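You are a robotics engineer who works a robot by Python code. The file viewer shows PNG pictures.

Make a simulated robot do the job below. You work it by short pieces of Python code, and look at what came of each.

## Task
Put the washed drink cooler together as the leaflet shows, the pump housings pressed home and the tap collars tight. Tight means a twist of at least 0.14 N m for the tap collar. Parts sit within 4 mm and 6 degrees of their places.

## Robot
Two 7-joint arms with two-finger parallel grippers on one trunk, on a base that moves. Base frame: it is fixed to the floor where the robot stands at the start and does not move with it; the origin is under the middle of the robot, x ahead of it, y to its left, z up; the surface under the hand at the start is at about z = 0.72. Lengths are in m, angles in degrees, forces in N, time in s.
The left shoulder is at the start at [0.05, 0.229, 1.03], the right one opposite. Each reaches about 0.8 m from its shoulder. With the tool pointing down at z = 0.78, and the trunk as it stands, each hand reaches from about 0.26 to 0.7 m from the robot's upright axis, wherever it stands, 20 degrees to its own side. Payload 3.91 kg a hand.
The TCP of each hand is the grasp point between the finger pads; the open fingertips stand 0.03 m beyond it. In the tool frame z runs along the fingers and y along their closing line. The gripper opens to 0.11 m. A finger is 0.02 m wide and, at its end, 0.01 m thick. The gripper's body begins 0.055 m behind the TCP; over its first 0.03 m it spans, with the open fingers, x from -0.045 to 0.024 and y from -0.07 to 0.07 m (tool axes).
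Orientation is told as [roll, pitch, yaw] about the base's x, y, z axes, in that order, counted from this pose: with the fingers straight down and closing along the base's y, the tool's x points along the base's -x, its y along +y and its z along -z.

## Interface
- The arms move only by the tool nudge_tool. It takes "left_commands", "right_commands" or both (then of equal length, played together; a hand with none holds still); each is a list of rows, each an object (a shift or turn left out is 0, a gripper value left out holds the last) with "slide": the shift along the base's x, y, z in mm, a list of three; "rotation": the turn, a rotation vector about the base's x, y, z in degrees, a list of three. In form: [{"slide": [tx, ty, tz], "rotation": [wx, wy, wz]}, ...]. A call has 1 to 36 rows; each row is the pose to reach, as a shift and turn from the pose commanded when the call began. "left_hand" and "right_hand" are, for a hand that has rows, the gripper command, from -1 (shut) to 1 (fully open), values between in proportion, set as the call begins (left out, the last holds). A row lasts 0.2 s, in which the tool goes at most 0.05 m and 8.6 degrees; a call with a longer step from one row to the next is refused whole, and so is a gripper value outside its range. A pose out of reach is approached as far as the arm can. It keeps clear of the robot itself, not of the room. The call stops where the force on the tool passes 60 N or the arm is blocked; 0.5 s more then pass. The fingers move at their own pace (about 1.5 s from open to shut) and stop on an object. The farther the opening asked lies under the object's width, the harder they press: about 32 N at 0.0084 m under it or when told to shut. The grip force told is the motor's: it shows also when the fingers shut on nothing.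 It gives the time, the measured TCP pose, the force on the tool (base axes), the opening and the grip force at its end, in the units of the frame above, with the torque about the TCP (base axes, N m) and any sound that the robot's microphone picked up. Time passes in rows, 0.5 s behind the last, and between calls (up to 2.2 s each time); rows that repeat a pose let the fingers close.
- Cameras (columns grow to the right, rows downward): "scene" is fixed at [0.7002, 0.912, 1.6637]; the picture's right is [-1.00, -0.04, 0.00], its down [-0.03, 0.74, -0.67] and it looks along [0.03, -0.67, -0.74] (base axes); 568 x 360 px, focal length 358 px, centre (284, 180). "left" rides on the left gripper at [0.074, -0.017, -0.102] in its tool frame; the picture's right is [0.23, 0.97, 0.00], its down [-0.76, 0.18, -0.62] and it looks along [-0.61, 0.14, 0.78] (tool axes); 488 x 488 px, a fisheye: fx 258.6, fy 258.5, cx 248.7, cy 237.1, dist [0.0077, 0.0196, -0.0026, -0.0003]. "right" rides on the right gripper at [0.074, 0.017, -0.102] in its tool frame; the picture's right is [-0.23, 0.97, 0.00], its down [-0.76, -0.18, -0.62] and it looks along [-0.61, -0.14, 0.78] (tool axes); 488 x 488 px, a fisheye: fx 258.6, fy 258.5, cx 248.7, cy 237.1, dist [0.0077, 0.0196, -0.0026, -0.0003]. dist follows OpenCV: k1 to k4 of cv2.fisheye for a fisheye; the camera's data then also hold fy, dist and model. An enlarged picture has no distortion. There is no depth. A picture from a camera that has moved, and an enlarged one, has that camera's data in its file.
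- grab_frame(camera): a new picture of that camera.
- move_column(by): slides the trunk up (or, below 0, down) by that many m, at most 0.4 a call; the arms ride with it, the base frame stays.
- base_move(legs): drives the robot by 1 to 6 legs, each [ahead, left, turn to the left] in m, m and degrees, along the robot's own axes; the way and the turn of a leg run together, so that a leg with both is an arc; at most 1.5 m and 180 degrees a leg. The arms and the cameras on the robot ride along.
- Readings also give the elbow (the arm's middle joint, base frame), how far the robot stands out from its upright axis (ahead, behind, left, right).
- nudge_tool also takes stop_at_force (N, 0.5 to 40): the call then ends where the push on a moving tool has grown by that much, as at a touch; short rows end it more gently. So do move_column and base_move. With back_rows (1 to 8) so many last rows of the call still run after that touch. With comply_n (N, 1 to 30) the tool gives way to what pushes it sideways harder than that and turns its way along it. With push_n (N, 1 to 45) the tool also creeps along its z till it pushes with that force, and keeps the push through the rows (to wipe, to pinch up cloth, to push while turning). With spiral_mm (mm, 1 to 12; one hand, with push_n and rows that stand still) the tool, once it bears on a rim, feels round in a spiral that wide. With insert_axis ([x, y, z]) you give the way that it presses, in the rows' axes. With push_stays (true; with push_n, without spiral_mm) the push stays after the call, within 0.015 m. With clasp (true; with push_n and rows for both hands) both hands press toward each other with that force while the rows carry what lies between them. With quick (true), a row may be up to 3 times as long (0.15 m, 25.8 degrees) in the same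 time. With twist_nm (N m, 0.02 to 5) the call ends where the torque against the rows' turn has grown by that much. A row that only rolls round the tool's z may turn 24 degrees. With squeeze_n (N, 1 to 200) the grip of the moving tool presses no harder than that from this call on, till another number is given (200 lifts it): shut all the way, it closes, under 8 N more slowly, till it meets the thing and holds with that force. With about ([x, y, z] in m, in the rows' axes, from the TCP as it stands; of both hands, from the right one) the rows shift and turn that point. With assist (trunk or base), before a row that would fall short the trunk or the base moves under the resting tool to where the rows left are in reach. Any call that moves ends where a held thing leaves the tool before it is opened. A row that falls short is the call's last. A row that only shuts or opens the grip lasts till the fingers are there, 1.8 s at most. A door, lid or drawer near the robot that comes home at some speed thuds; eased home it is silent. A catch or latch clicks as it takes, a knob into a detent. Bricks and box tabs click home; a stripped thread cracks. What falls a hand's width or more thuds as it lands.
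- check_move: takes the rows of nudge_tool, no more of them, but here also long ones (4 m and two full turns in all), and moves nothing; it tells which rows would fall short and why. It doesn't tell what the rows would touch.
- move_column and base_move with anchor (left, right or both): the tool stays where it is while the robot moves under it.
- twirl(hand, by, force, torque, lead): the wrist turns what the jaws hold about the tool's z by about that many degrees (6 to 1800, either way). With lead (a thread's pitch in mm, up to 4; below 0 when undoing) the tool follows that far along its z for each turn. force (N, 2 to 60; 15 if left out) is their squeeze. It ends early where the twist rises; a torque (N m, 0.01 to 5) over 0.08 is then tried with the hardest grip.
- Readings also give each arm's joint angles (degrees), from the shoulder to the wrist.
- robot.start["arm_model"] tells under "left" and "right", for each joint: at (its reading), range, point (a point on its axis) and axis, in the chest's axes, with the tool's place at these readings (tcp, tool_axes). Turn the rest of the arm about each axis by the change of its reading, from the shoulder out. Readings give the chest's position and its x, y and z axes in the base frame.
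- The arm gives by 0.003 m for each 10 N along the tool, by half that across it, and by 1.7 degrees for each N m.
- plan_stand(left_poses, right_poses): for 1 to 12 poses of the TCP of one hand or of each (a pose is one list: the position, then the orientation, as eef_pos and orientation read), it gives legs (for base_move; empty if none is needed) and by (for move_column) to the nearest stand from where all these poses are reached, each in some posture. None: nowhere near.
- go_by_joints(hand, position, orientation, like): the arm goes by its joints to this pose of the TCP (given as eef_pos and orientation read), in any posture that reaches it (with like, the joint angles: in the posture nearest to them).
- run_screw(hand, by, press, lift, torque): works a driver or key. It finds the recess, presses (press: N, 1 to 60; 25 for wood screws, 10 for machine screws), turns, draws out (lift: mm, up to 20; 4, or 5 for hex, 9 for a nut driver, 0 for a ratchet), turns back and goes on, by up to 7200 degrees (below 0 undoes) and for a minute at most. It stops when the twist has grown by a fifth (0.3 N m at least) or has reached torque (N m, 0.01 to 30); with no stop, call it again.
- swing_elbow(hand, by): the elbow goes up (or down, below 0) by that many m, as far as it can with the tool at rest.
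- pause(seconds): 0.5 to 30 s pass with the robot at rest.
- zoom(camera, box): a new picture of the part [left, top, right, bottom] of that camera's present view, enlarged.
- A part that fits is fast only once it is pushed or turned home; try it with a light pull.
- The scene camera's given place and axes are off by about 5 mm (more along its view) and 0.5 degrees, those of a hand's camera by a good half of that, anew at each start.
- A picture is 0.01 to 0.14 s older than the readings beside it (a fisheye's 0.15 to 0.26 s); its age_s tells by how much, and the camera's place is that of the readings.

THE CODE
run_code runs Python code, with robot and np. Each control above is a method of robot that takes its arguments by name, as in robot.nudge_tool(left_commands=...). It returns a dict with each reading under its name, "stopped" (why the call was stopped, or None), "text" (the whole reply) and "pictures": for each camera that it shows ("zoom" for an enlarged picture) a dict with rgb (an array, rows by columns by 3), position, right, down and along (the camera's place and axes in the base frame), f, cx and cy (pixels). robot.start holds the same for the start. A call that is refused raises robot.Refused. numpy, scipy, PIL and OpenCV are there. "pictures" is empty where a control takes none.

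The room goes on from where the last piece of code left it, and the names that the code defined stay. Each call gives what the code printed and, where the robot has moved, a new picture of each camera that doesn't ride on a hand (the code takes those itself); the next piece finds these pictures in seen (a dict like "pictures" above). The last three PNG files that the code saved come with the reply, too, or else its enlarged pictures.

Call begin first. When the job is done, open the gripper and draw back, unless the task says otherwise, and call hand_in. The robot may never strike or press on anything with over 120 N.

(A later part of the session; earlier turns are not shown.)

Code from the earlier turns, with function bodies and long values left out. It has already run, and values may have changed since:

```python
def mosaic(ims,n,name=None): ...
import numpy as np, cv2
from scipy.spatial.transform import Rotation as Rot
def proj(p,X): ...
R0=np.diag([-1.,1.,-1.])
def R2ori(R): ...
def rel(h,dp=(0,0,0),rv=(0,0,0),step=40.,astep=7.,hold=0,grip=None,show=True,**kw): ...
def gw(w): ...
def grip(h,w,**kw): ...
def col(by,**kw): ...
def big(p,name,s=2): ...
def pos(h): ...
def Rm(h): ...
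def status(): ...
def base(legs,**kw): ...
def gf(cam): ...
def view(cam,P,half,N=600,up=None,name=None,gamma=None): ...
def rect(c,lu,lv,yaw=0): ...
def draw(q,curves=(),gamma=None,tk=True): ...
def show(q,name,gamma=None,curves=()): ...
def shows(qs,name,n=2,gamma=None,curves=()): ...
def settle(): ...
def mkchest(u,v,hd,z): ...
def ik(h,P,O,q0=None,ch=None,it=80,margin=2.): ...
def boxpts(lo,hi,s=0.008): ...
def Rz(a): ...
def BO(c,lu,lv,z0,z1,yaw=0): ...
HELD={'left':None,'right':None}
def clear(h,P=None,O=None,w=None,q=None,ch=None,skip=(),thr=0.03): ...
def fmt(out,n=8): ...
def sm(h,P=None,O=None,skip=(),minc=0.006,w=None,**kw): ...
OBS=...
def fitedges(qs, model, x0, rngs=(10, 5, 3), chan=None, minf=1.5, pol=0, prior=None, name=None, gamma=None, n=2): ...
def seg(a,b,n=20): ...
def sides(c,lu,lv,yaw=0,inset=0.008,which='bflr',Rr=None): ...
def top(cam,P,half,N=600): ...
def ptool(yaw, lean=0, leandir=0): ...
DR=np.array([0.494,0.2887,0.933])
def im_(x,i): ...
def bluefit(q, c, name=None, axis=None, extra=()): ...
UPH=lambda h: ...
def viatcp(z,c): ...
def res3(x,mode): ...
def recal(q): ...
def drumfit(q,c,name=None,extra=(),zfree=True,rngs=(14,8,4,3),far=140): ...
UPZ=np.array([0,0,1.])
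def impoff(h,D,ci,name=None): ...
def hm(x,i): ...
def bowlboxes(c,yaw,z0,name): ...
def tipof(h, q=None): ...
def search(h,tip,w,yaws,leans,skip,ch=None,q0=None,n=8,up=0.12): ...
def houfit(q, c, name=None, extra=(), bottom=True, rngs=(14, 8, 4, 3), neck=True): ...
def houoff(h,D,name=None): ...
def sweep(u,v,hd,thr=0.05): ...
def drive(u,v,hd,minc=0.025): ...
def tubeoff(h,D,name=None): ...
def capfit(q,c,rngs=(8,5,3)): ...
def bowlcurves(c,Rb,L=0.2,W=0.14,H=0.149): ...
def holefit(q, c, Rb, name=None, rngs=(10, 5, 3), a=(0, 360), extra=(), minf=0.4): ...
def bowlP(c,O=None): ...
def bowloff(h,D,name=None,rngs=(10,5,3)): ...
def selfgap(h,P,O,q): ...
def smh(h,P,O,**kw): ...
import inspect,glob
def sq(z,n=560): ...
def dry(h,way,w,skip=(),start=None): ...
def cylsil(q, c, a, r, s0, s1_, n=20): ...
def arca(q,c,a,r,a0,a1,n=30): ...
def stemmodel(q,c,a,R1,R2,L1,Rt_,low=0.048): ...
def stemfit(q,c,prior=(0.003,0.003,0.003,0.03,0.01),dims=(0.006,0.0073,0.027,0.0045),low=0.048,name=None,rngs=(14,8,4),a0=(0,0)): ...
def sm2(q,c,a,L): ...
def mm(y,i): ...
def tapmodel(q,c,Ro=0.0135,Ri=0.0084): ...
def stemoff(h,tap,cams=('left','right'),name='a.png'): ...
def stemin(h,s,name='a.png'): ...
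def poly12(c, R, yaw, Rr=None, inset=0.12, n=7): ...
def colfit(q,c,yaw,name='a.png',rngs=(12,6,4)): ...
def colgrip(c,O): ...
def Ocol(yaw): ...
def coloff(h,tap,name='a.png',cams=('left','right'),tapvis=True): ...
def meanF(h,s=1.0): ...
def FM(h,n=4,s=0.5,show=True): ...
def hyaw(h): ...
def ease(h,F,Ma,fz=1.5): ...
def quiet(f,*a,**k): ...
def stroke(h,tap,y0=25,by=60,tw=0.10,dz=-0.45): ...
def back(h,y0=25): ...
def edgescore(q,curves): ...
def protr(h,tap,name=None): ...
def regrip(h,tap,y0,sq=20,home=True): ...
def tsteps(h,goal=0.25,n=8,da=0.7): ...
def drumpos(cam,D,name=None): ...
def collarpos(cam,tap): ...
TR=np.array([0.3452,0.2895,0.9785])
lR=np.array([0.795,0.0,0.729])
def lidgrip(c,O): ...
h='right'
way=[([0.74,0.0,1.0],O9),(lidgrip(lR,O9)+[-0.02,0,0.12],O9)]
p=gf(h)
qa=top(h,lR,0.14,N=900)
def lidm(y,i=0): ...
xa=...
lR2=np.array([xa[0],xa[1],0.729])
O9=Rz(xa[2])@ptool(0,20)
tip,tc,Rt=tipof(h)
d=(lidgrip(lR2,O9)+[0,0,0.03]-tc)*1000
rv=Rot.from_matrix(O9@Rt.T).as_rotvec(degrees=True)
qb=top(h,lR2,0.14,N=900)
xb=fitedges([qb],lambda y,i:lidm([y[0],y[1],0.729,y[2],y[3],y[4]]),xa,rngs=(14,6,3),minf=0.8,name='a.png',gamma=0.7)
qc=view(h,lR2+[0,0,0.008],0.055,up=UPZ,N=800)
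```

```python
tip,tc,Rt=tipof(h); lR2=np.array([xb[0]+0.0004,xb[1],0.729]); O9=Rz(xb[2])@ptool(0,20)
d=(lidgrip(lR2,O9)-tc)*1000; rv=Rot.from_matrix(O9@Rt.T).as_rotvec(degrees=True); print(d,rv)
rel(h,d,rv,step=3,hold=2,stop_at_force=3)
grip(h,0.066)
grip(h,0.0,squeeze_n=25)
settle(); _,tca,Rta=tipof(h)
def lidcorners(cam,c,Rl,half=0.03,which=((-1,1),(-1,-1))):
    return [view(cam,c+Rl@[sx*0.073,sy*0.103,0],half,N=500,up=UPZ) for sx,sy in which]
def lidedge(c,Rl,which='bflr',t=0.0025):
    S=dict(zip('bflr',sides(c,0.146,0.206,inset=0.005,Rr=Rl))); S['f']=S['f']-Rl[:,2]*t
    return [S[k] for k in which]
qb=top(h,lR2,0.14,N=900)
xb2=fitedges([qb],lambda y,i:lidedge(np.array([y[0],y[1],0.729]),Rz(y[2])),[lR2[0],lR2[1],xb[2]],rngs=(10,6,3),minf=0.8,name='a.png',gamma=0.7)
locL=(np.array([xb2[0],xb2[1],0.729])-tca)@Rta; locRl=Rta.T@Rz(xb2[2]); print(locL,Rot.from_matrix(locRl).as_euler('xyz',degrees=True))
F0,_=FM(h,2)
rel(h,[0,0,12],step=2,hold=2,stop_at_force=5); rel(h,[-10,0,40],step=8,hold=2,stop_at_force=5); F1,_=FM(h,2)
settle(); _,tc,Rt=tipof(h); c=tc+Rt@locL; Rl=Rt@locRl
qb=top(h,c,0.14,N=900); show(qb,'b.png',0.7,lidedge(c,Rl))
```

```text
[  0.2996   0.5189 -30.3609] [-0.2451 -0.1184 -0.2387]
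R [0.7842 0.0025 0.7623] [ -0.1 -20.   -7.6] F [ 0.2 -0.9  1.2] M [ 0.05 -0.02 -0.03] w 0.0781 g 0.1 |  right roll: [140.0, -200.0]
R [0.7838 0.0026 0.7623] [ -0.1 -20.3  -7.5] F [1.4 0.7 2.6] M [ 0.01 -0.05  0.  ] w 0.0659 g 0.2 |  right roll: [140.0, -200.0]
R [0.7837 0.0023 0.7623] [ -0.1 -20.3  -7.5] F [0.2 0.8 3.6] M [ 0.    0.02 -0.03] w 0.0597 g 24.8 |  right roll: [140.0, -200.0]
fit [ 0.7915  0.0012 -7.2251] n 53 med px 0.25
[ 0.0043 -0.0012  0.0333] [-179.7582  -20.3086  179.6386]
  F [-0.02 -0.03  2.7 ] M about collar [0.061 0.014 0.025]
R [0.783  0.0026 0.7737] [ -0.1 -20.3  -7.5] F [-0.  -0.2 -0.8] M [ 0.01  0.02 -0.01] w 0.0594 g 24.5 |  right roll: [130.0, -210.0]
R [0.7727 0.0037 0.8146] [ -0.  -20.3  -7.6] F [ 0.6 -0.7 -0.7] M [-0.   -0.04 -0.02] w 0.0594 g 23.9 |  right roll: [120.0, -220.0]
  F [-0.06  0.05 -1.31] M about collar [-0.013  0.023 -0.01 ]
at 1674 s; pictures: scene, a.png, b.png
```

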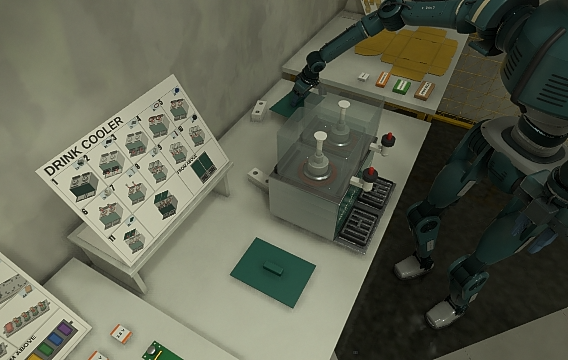

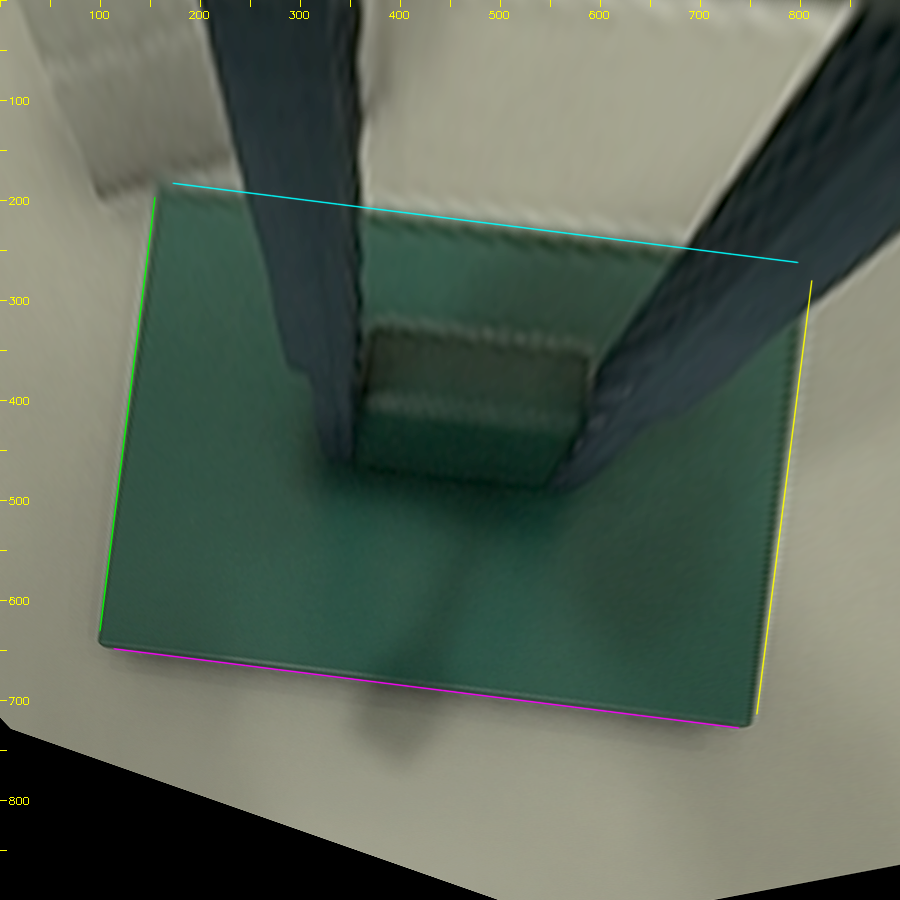

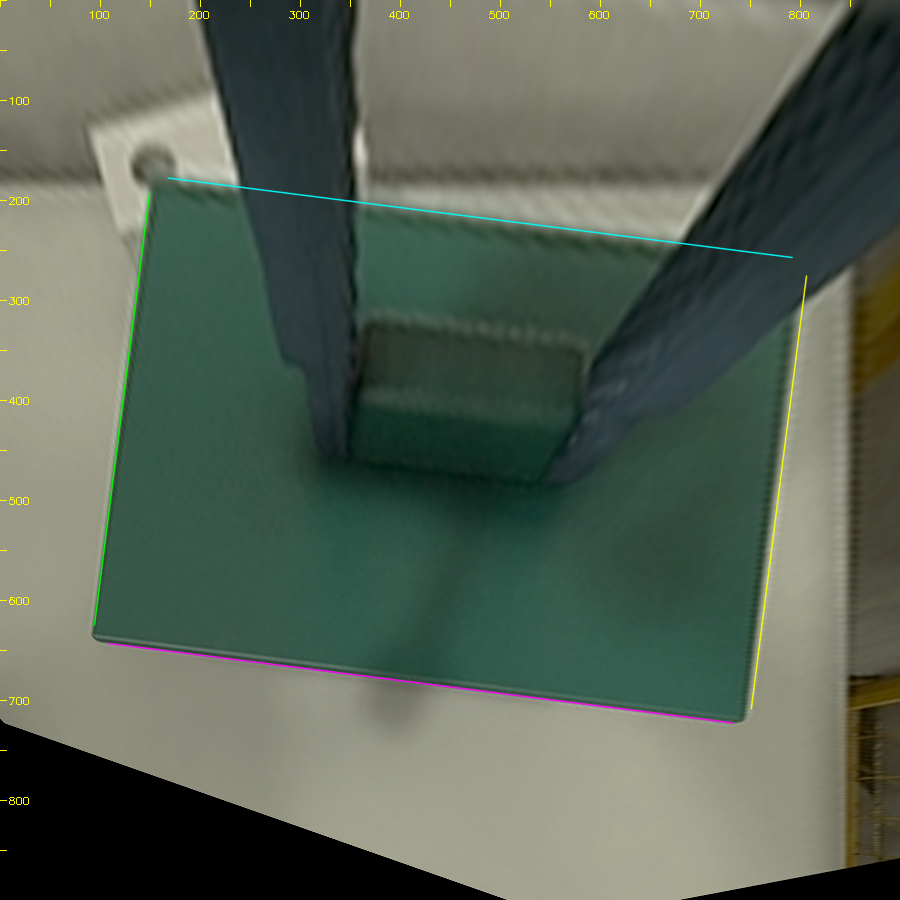

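```python
def lidviews(cam,c,Rl,half=0.04):
    pts=[(-0.065,0.085),(-0.065,-0.085),(0.06,0.095),(0.02,-0.1),(0.07,0)]
    return [view(cam,c+Rl@[a_,b_,0],half,N=450,up=Rl[:,0]) for a_,b_ in pts]
def clipc(q,curves,m=12):
    out=[]
    for X in curves:
        uv=proj(q,X); N=q['rgb'].shape[0]; ok=(uv>m).all(1)&(uv<N-m).all(1)
        out.append(ok)
    return out
def lidfull(c,Rl,lu=0.146,lv=0.206,t=0.0025,n=60):
    a,b=lu/2,lv/2; i=0.004
    S=[seg([a,-b+i,0],[a,b-i,0],n),seg([a-i,b,0],[-a+i,b,0],n),seg([-a,b-i,-t],[-a,-b+i,-t],n),seg([-a+i,-b,0],[a-i,-b,0],n)]
    return [c+s@Rl.T for s in S]
def greenside(q,X):
    # keep the points where one side of the edge is lid-green and the other is not finger-blue
    uv=proj(q,X); t=np.gradient(uv,axis=0); t/=np.linalg.norm(t,axis=1)[:,None]+1e-9; n=np.stack([t[:,1],-t[:,0]],1); im=cv2.GaussianBlur(q['rgb'],(0,0),2).astype(float); N=im.shape[0]
    def at(p): p=np.clip(np.round(p).astype(int),0,N-1); return im[p[:,1],p[:,0]]
    A,Bq=at(uv+18*n),at(uv-18*n); g=lambda c:(c[:,1]>1.35*c[:,0])&(c[:,1]>1.05*c[:,2]); bl=lambda c:(c[:,2]>1.2*c[:,0])&(c[:,2]>c[:,1])
    return (g(A)^g(Bq))&~bl(A)&~bl(Bq)
_,tc,Rt=tipof(h); c=tc+Rt@locL; Rl=Rt@locRl
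qs=lidviews(h,c,Rl)
msk=[[k&greenside(q,X) for k,X in zip(clipc(q,lidfull(c,Rl)),lidfull(c,Rl))] for q in qs]
def lm(y,i):
    Rr=Rot.from_rotvec(np.radians(y[3:6])).as_matrix()@Rl
    return [X[k] for X,k in zip(lidfull(c+y[:3],Rr,y[6],y[7]),msk[i]) if k.sum()>3]
x=fitedges(qs,lm,[0,0,0,0,0,0,0.146,0.206],rngs=(14,7,3),minf=0.8,prior=(0.003,0.003,0.003,0.5,0.5,1,0.001,0.0002),n=3)
mosaic([draw(q,lm(x,i),0.7) for i,q in enumerate(qs)]+[np.zeros((450,450,3),np.uint8)],3,'a.png')
c2=c+x[:3]; Rl2=Rot.from_rotvec(np.radians(x[3:6])).as_matrix()@Rl; print((c2-tc)@Rt)
```

```text
fit [ 0.0014  0.0007 -0.0002 -0.1666 -0.058  -0.026   0.1461  0.206 ] n 179 med px 0.02
[ 0.0031 -0.0003  0.0339]
at 1674 s; pictures: a.png
```

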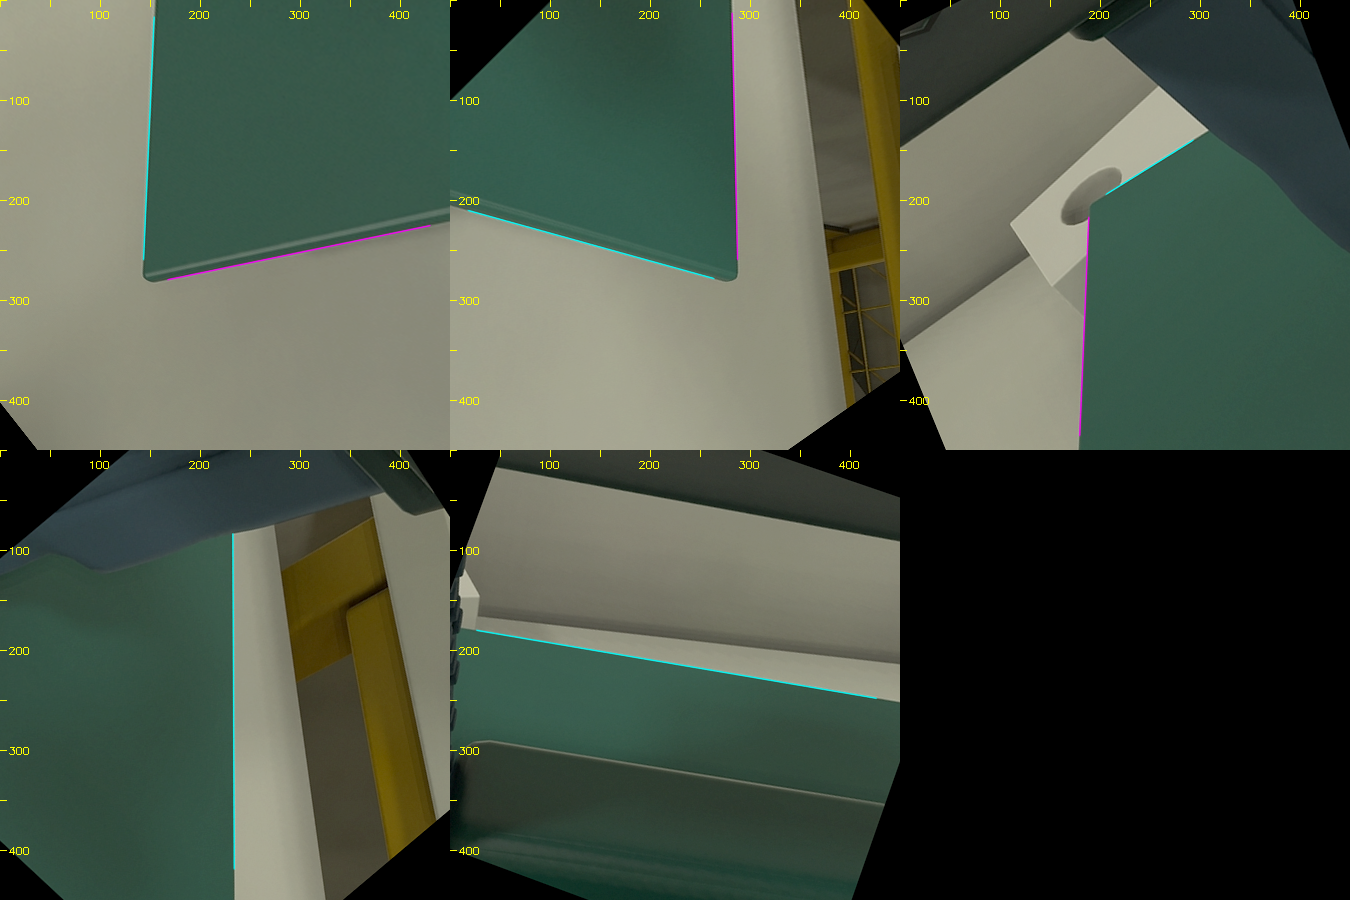

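```python
locL=(c2-tc)@Rt; locRl=Rt.T@(Rz(R2ori(Rl2@R0)[2]))*1.0
OBS.pop('lidR',None); OBS.pop('lidRh',None)
HELD[h]=locL+boxpts(np.array([-0.073,-0.103,-0.008]),np.array([0.073,0.103,0]),0.012)@locRl.T
def lidpose(c,yaw): 
    O=Rz(yaw)@locRl.T; return np.asarray(c,float)-O@locL,O
way=[lidpose([0.73,0.0,0.96],-7),lidpose([0.64,0.0,1.11],45),lidpose([0.52,0.09,1.115],90)]
dry(h,way+[lidpose([0.494,0.2887,1.115],90)],0.06)
for P,O in way: smh(h,P,O,step=20,astep=5)
col(0.025); status()
for P,O in [([0.25,0.36,1.12],ptool(-10)),([0.27,0.34,1.12],ptool(0)),([0.26,0.34,1.12],ptool(0,15,0))]:
    q,e=ik('left',P,O,[90,20,-80,110,70,-100,90],it=200); print(np.round(q),round(e,4),fmt(clear('left',P,O,0.03,q,thr=0.08),3))
```

```text
[0.721 0.001 0.993] q [ 78.  91. -92.  90.  72. -66.  62.] err 0.0000 elbow [ 0.45 -0.2   1.24] | clear
[ 0.633 -0.006  1.143] q [ 89. 108. -76. 107.  93. -83.   5.] err 0.0000 elbow [ 0.38 -0.26  1.25] | clear
[0.52  0.081 1.148] q [ 92. 104. -75. 122. 106. -85. -20.] err 0.0000 elbow [ 0.4  -0.25  1.25] | clear
[0.494 0.28  1.148] q [ 92.  66. -77. 112.  94. -83.   6.] err 0.0000 elbow [ 0.5  -0.08  1.25] | held-bowlRb 37, held-bowlRr 37, held-bowlRf 37, held-bowlRl 37
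   gap to arm, trunk [0.161 0.326]
R [ 0.7207 -0.0001  0.9913] [ -0.  -20.3  -7.1] F [ 0.1 -0.9 -1.1] M [ 0.    0.04 -0.03] w 0.0594 g 24.5 |  right roll: [110.0, -230.0]
   gap to arm, trunk [0.138 0.183]
R [ 0.6339 -0.005   1.143 ] [ -0.1 -20.2  44.8] F [ 0.5 -0.2 -1.3] M [0.03 0.03 0.02] w 0.0594 g 24.5 |  right roll: [160.0, -170.0]
   gap to arm, trunk [0.133 0.085]
R [0.5203 0.0809 1.1478] [  0.1 -20.4  89.4] F [ 0.3  0.6 -1.4] M [-0.03  0.01 -0.01] w 0.0594 g 24.3 |  right roll: [190.0, -150.0]
L [0.0218 0.6009 1.1582] [-0.  -0.2 50.3] F [-0.2  0.2  0.2] M [ 0.   -0.03  0.02] w 0.03 g 0.1 |  
R [0.5211 0.0803 1.1716] [  0.  -20.4  89.9] F [ 0.2 -0.5 -2.1] M [-0.03 -0.01 -0.01] w 0.0594 g 24.1 |  
robot [-0.0091  0.1004 49.8   ] chest z 1.2665 travel [-0.486, 0.017] t 1682.4
left q [87.5, 65.9, -71.1, 113.8, 95.8, -105.4, 49.0] elbow [-0.2634  0.5756  1.2685]
right q [88.3, 103.7, -71.3, 121.6, 106.7, -85.2, -20.1] elbow [ 0.3996 -0.2479  1.275 ]
[ 88.  11. -80. 104.  91. -99.  33.] 0.0 clear
[  88.    6.  -80.   99.   90. -100.   44.] 0.0001 clear
[ 87.  14. -80. 114.  80. -90.  49.] 0.0 clear
at 1682 s; pictures: scene
```

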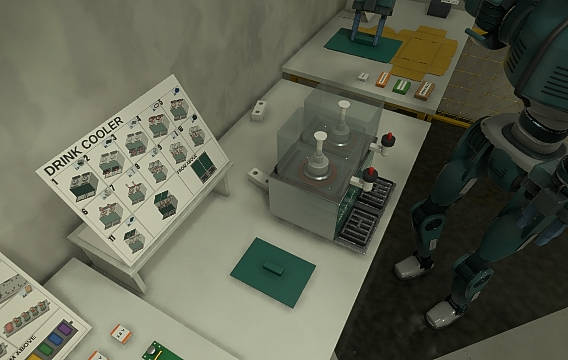

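```python
OL=ptool(0,35,0)
way=[([0.17,0.52,1.16],ptool(25,15,25)),([0.30,0.32,1.15],OL)]
dry('left',way,0.01)
for P,O in way: sm('left',P,O,step=25,grip=gw(0.004))
settle(); status()
p=gf('left'); big(p,'b.png',1.6)
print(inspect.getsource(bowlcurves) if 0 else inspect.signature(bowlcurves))
RIM=1.069
bR=np.array([DR[0],DR[1],RIM])
qs=[view('left',bR+[-0.099,0.06,0],0.035,N=500,up=UPZ),view('left',bR+[-0.099,-0.06,0],0.035,N=500,up=UPZ),view('right',bR+[-0.09,-0.069,0],0.035,N=500,up=UPZ),view('right',bR+[0.09,-0.069,0],0.035,N=500,up=UPZ)]
shows(qs,'a.png',2,0.8,[rect(bR,0.198,0.138)])
```

```text
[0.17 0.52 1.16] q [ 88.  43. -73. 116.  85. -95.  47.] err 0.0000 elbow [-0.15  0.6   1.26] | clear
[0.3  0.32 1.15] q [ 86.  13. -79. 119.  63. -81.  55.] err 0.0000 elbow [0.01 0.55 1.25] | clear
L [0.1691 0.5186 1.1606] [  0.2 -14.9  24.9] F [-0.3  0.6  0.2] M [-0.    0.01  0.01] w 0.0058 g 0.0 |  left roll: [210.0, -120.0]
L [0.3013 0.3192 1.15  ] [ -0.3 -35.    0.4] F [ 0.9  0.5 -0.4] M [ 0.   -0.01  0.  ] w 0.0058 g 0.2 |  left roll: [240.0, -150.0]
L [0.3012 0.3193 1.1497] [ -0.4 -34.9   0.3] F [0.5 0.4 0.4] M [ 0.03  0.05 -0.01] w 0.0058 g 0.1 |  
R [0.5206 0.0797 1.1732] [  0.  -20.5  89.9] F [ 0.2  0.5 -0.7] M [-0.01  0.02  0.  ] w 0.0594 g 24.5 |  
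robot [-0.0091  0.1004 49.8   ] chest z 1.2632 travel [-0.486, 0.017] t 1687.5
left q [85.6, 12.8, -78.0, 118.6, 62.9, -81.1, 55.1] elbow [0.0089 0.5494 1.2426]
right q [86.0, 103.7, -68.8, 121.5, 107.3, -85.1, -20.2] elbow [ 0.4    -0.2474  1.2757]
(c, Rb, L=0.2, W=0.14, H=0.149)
at 1688 s; pictures: scene, b.png, a.png
```

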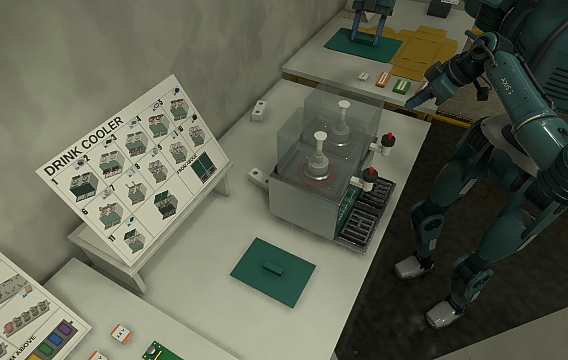

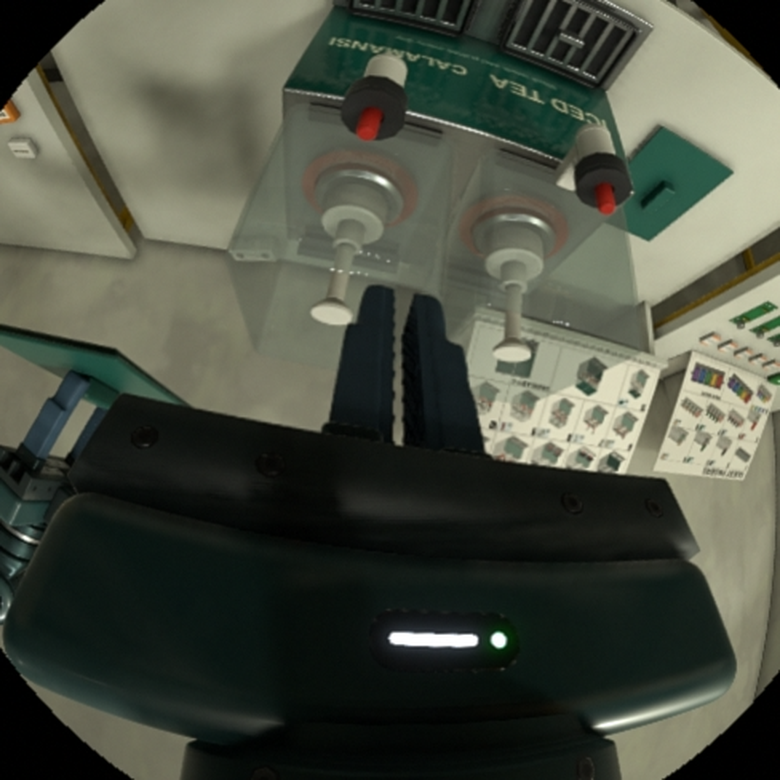

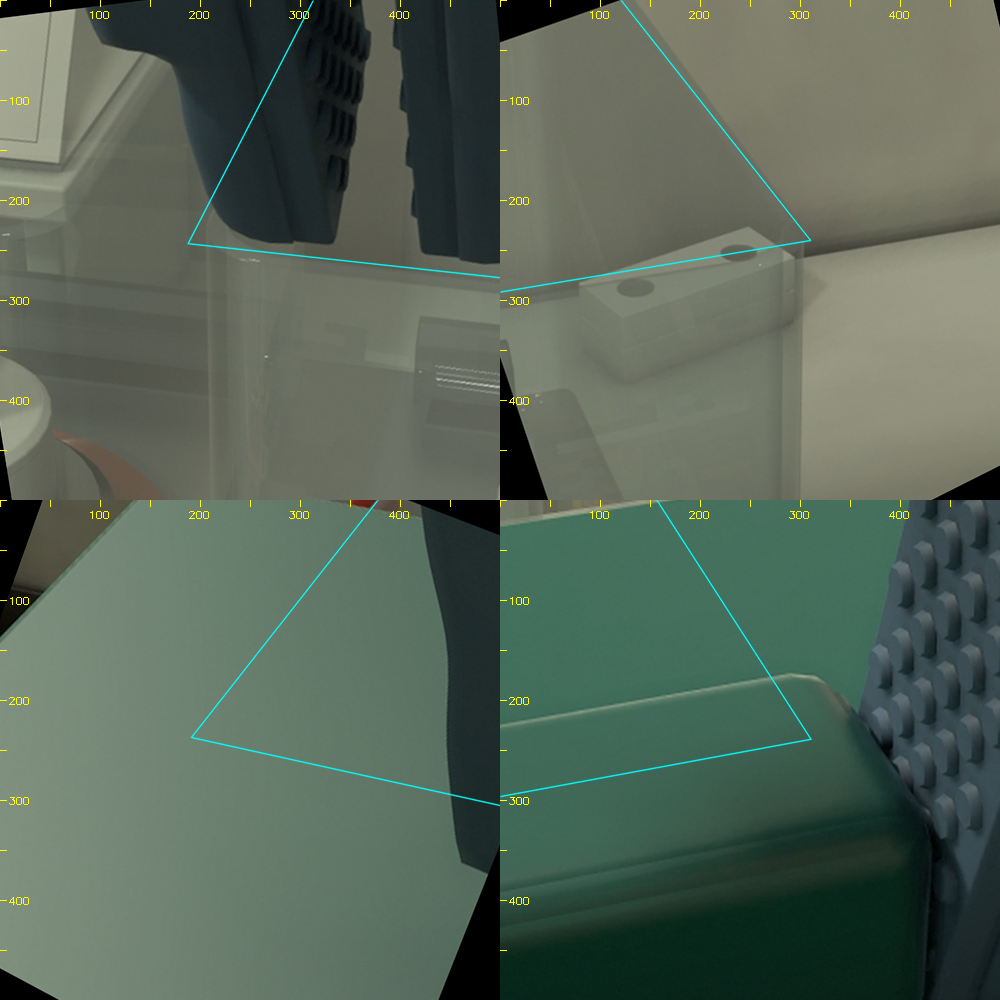

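```python
sm('left',[0.30,0.335,1.165],OL,step=10); settle()
a_,i1=drumpos('left',DR); b_,i2=collarpos('left',TR); print(a_,b_)
dirn=(a_-b_[:2]); byaw=np.degrees(np.arctan2(dirn[1],dirn[0])); bc=b_[:2]+0.1485*dirn/np.linalg.norm(dirn); print('bowl centre',bc,'yaw',byaw)
bR=np.array([(bc[0]+a_[0])/2,(bc[1]+a_[1])/2,RIM])
for P,O in [lidpose([bR[0],bR[1],1.125],90+byaw),lidpose([bR[0],bR[1],1.092],90+byaw)]: smh(h,P,O,step=15)
settle(); _,tc,Rt=tipof(h); c=tc+Rt@locL; Rl=Rt@locRl; print(c,R2ori(Rl@R0))
qs=[view('left',bR+[-0.099,0.066,0.008],0.035,N=600,up=UPZ),view('left',bR+[-0.099,-0.066,0.008],0.035,N=600,up=UPZ),view('right',bR+[-0.096,-0.069,0],0.035,N=600,up=UPZ),view('right',bR+[0.096,-0.069,0],0.035,N=600,up=UPZ)]
shows(qs,'a.png',2,0.8,[rect(bR,0.198,0.138,byaw)]+[np.vstack(lidfull(c,Rl,t=0))])
mosaic([cv2.resize(i,(500,500)) for i in (i1,i2)],2,'b.png')
```

```text
L [0.299  0.3354 1.1649] [  0.5 -35.3  -0.2] F [-0.2 -0.5  0.2] M [ 0.01  0.02 -0.01] w 0.0058 g 0.0 |  left roll: [230.0, -140.0]
[0.4926 0.2872] [0.3451 0.2887 6.5503]
bowl centre [0.4936 0.2872] yaw -0.576913613913992
   gap to arm, trunk [0.134 0.082]
R [0.493  0.2816 1.1581] [  0.2 -20.2  88.8] F [ 0.4  0.6 -1.3] M [-0.02 -0.02 -0.04] w 0.0594 g 24.3 |  right roll: [160.0, -180.0]
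   gap to arm, trunk [0.136 0.173]
   near: held-bowlRl 14, held-bowlRb 14, held-bowlRr 14, held-bowlRf 14, held-bowlLr 23
R [0.4926 0.2764 1.1251] [  0.2 -20.1  88.8] F [-0.5 -0.4 -1. ] M [-0.04  0.   -0.01] w 0.0594 g 24.2 |  right roll: [160.0, -180.0]
[0.4929 0.2862 1.0923] [ 0.146   0.2668 89.1924]
at 1694 s; pictures: scene, a.png, b.png
```

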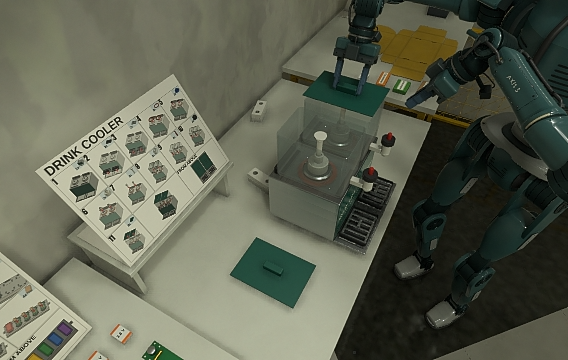

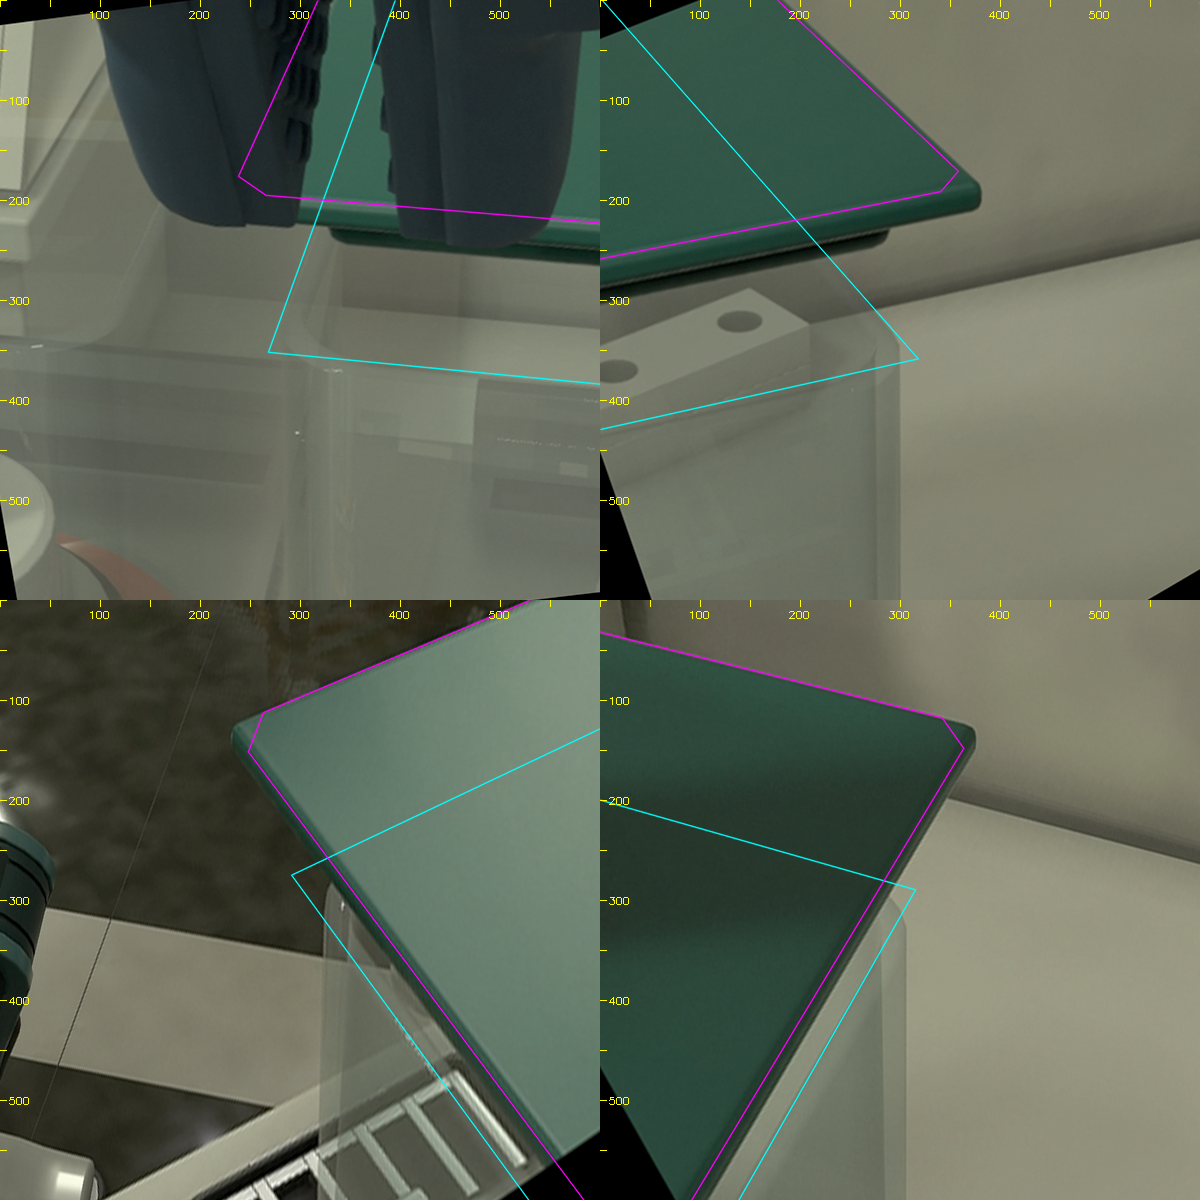

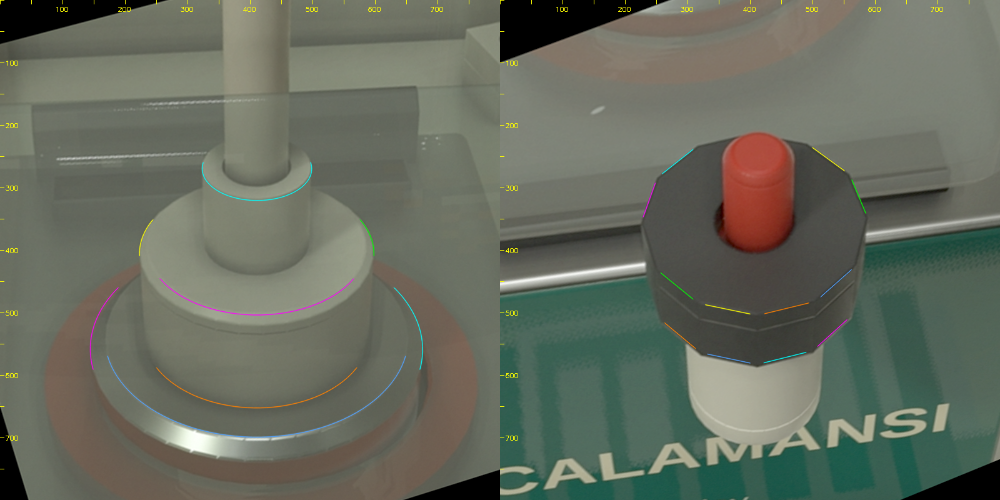

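```python
rel(h,[1.5,0.4,-7],step=2,hold=2,stop_at_force=2.5)
sm('left',[0.29,0.30,1.165],OL,step=10); settle()
_,tc,Rt=tipof(h); c=tc+Rt@locL; Rl=Rt@locRl; print(c,R2ori(Rl@R0))
def cview(cam,b,sx,sy,half=0.022,N=500): return view(cam,b+[sx*0.098,sy*0.068,0.0],half,N=N,up=UPZ)
def stretch(q,lo=2,hi=98):
    im=q['rgb'].astype(float); g=im.mean(2); m=~((im[...,1]>1.3*im[...,0])|(g<25)); a,b=np.percentile(g[m],[lo,hi]); q2=dict(q); q2['rgb']=np.clip((im-a*0.9)/(b*1.05-a*0.9)*230+15,0,255).astype(np.uint8); return q2
qs=[cview('left',bR,-1,1),cview('left',bR,-1,-1),cview('right',bR,-1,-1),cview('right',bR,1,-1),cview('scene',bR,1,1),cview('scene',bR,-1,-1)]
qs=[qs[i] for i in (0,2,4,1,3,5)]
shows(qs,'a.png',3,0.8)
```

```text
R [0.4932 0.277  1.1175] [ -0.1 -20.5  88.9] F [-0.  -0.4 -1.7] M [-0.01 -0.03  0.01] w 0.0594 g 24.2 |  right roll: [160.0, -170.0]
L [0.2916 0.3008 1.1655] [ -0.4 -35.1   0.3] F [ 0.1 -0.3  0.4] M [-0.04 -0.02 -0.01] w 0.0058 g 0.0 |  left roll: [240.0, -140.0]
[0.4948 0.2857 1.0847] [-0.1779 -0.107  89.1872]
at 1698 s; pictures: scene, a.png
```

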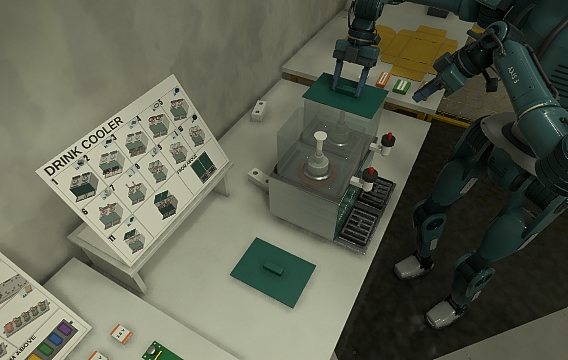

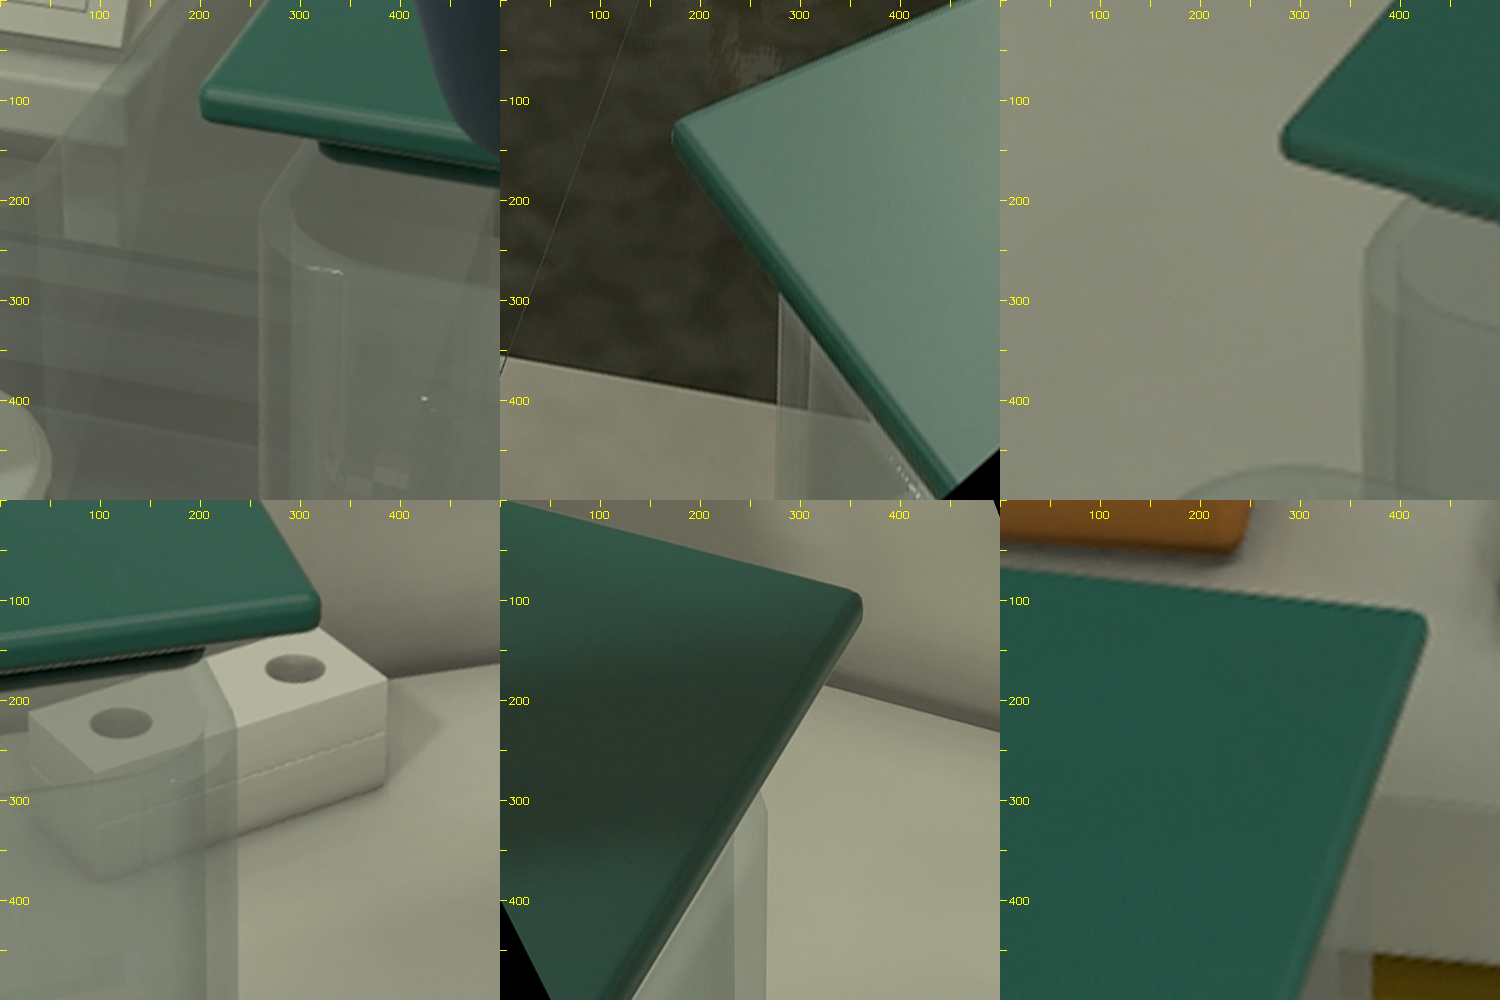

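```python
rel(h,[0,1.3,0],[0,0,0.2],hold=2,about=Rm(h)@locL,show=False)
z0=pos(h)[2]
rel(h,[0,0,-16],step=0.7,hold=2,stop_at_force=2.5)
FM(h,2); settle(); _,tc,Rt=tipof(h); c=tc+Rt@locL; print('lid top',c,'went',pos(h)[2]-z0)
qs=[cview('left',bR,-1,1),cview('left',bR,-1,-1),cview('right',bR,-1,-1),cview('right',bR,1,-1),cview('scene',bR,1,1),cview('scene',bR,-1,1)]
qs=[qs[i] for i in (0,2,4,1,3,5)]
shows(qs,'a.png',3,0.8)
```

```text
R [0.4948 0.2773 1.1058] [ -0.1 -20.1  89.2] F [-1.2  0.3 -1.5] M [-0.06  0.01 -0.04] w 0.0594 g 24.4 | STOP stopped in row 19 (right hand): touch right roll: [160.0, -170.0]
  F [-0.04 -0.82 -1.76] M about collar [-0.026  0.007 -0.065]
lid top [0.4951 0.2876 1.073 ] went -0.012799999999999923
at 1704 s; pictures: scene, a.png
```

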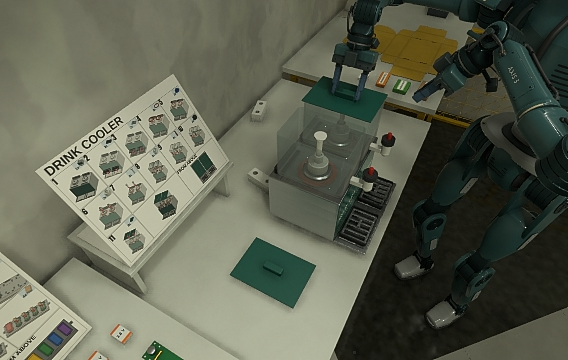

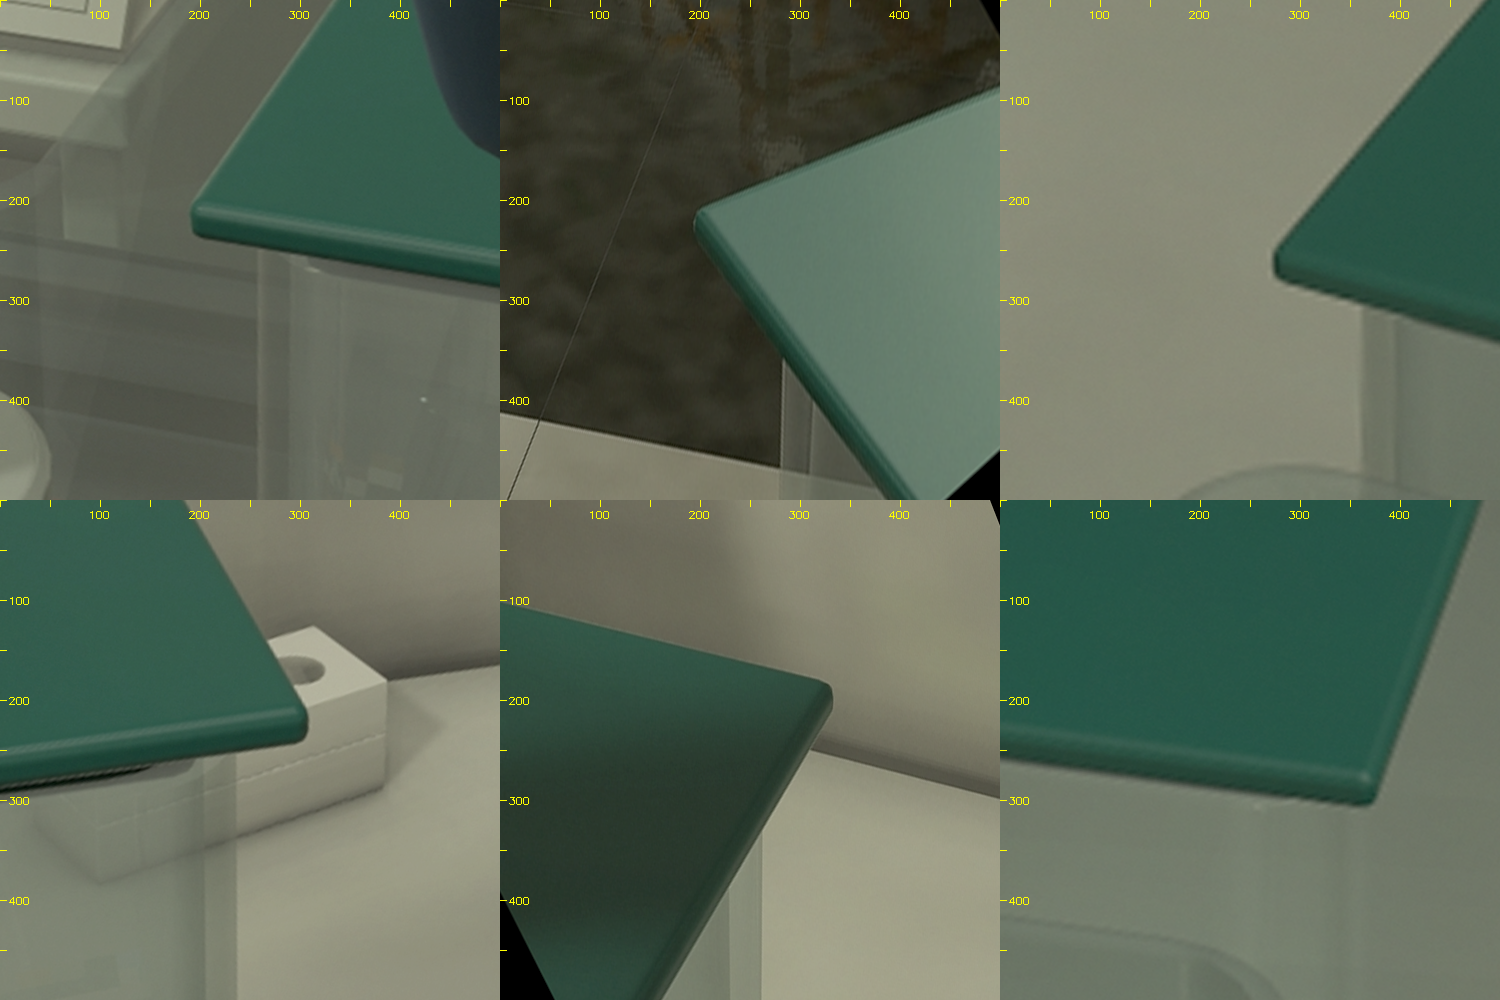

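```python
rel(h,[0,-0.7,0],[0,0,-0.45],hold=2,about=Rm(h)@locL,show=False); FM(h,2)
z0=pos(h)[2]
rel(h,[0,0,-6],step=0.5,hold=2,stop_at_force=3)
FM(h,3); settle(); _,tc,Rt=tipof(h); c=tc+Rt@locL; print('lid top',c,'went',pos(h)[2]-z0)
qs=[cview('left',bR,-1,1),cview('left',bR,-1,-1),cview('right',bR,-1,-1),cview('right',bR,1,-1),cview('scene',bR,1,1),cview('scene',bR,-1,1)]
qs=[qs[i] for i in (0,2,4,1,3,5)]
shows(qs,'a.png',3,0.8)
```

```text
F [ 0.15  0.11 -1.46] M about collar [ 0.005  0.011 -0.024]
R [0.4944 0.2775 1.1019] [  0.  -20.4  88.9] F [-0.1  0.   0.1] M [-0.1   0.06  0.01] w 0.0594 g 24.5 | STOP stopped in row 9 (right hand): touch right roll: [160.0, -180.0]
  F [0.1  0.43 0.38] M about collar [-0.136  0.     0.007]
lid top [0.4948 0.2873 1.0698] went -0.005399999999999849
at 1711 s; pictures: scene, a.png
```

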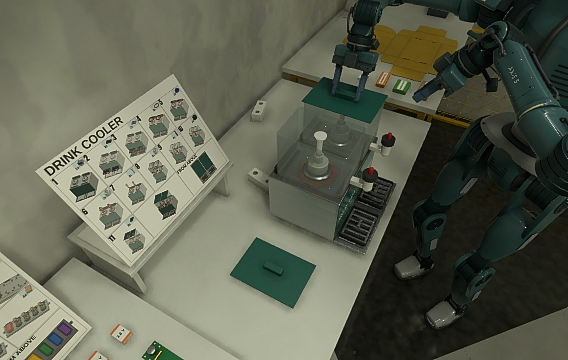

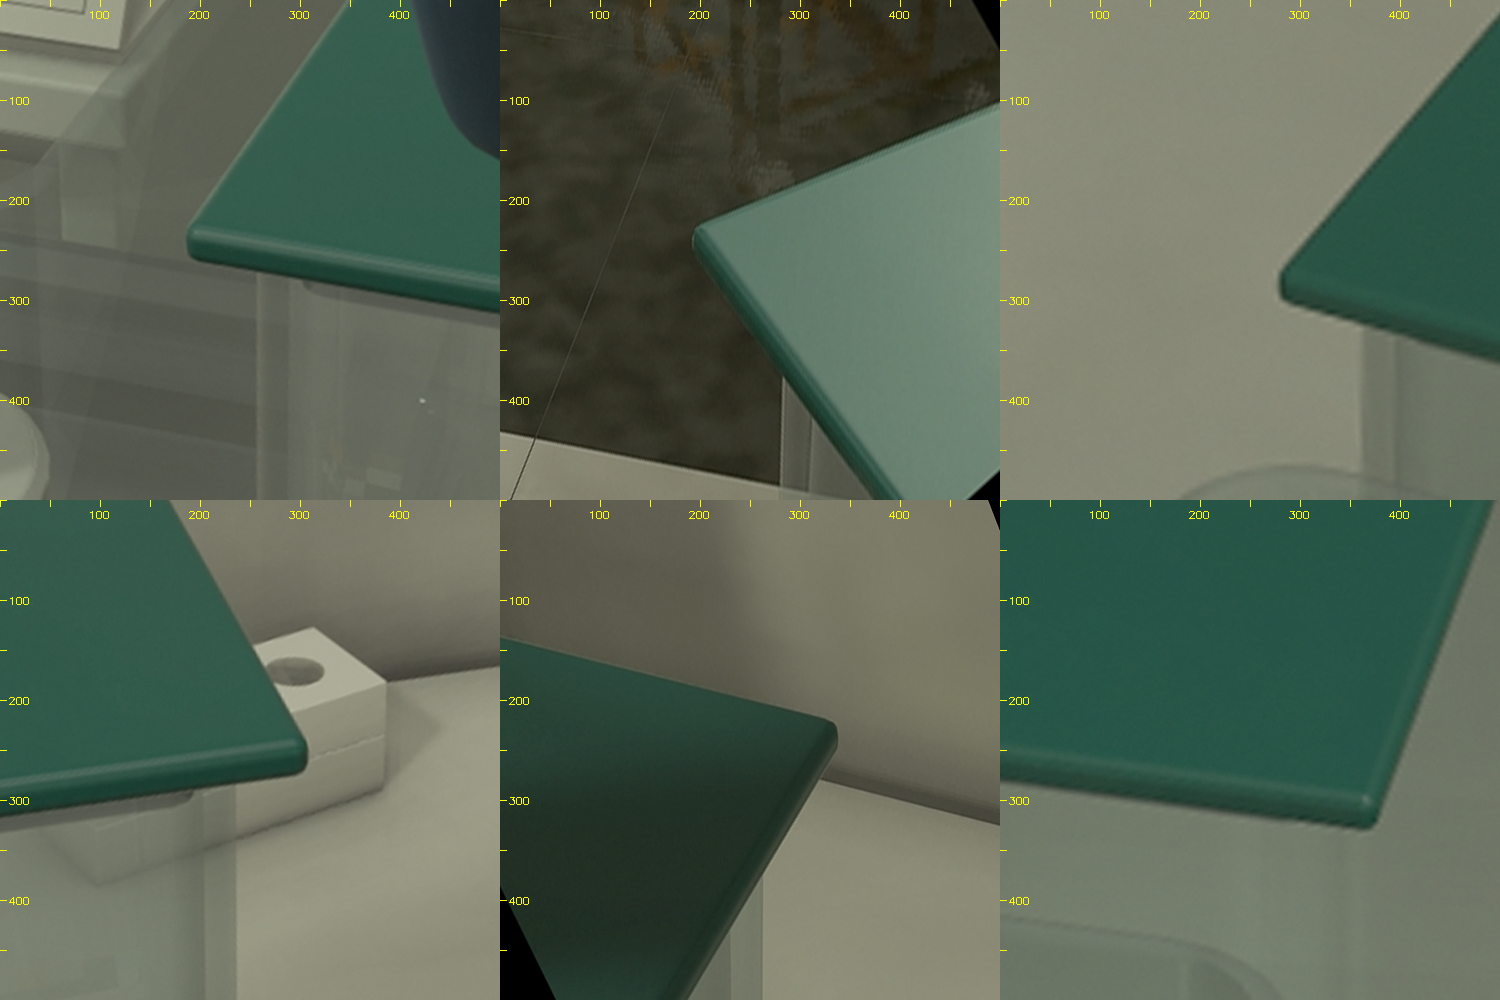

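```python
grip(h,0.074); HELD[h]=None
rel(h,[0,-5,45],step=8,hold=1,stop_at_force=4)
OBS['lidRtop']=BO(bR,0.206,0.146,1.06,1.073); OBS['lidRtoph']=BO(bR,0.06,0.022,1.07,1.091)
settle()
qs=[cview('left',bR,-1,1),cview('left',bR,-1,-1),cview('right',bR,-1,-1),cview('right',bR,1,-1),cview('scene',bR,1,1),cview('scene',bR,-1,1)]
qs=[qs[i] for i in (0,2,4,1,3,5)]
shows(qs,'a.png',3,0.8)
```

```text
R [0.4945 0.2776 1.102 ] [  0.  -20.4  88.9] F [-0.7 -0.2  0.9] M [-0.02 -0.03 -0.01] w 0.0746 g 0.1 |  right roll: [160.0, -180.0]
R [0.4945 0.2714 1.1504] [ -0.1 -20.4  88.9] F [-0.2  0.1  0.1] M [-0.01  0.    0.01] w 0.0746 g 0.0 |  right roll: [160.0, -170.0]
at 1714 s; pictures: scene, a.png
```

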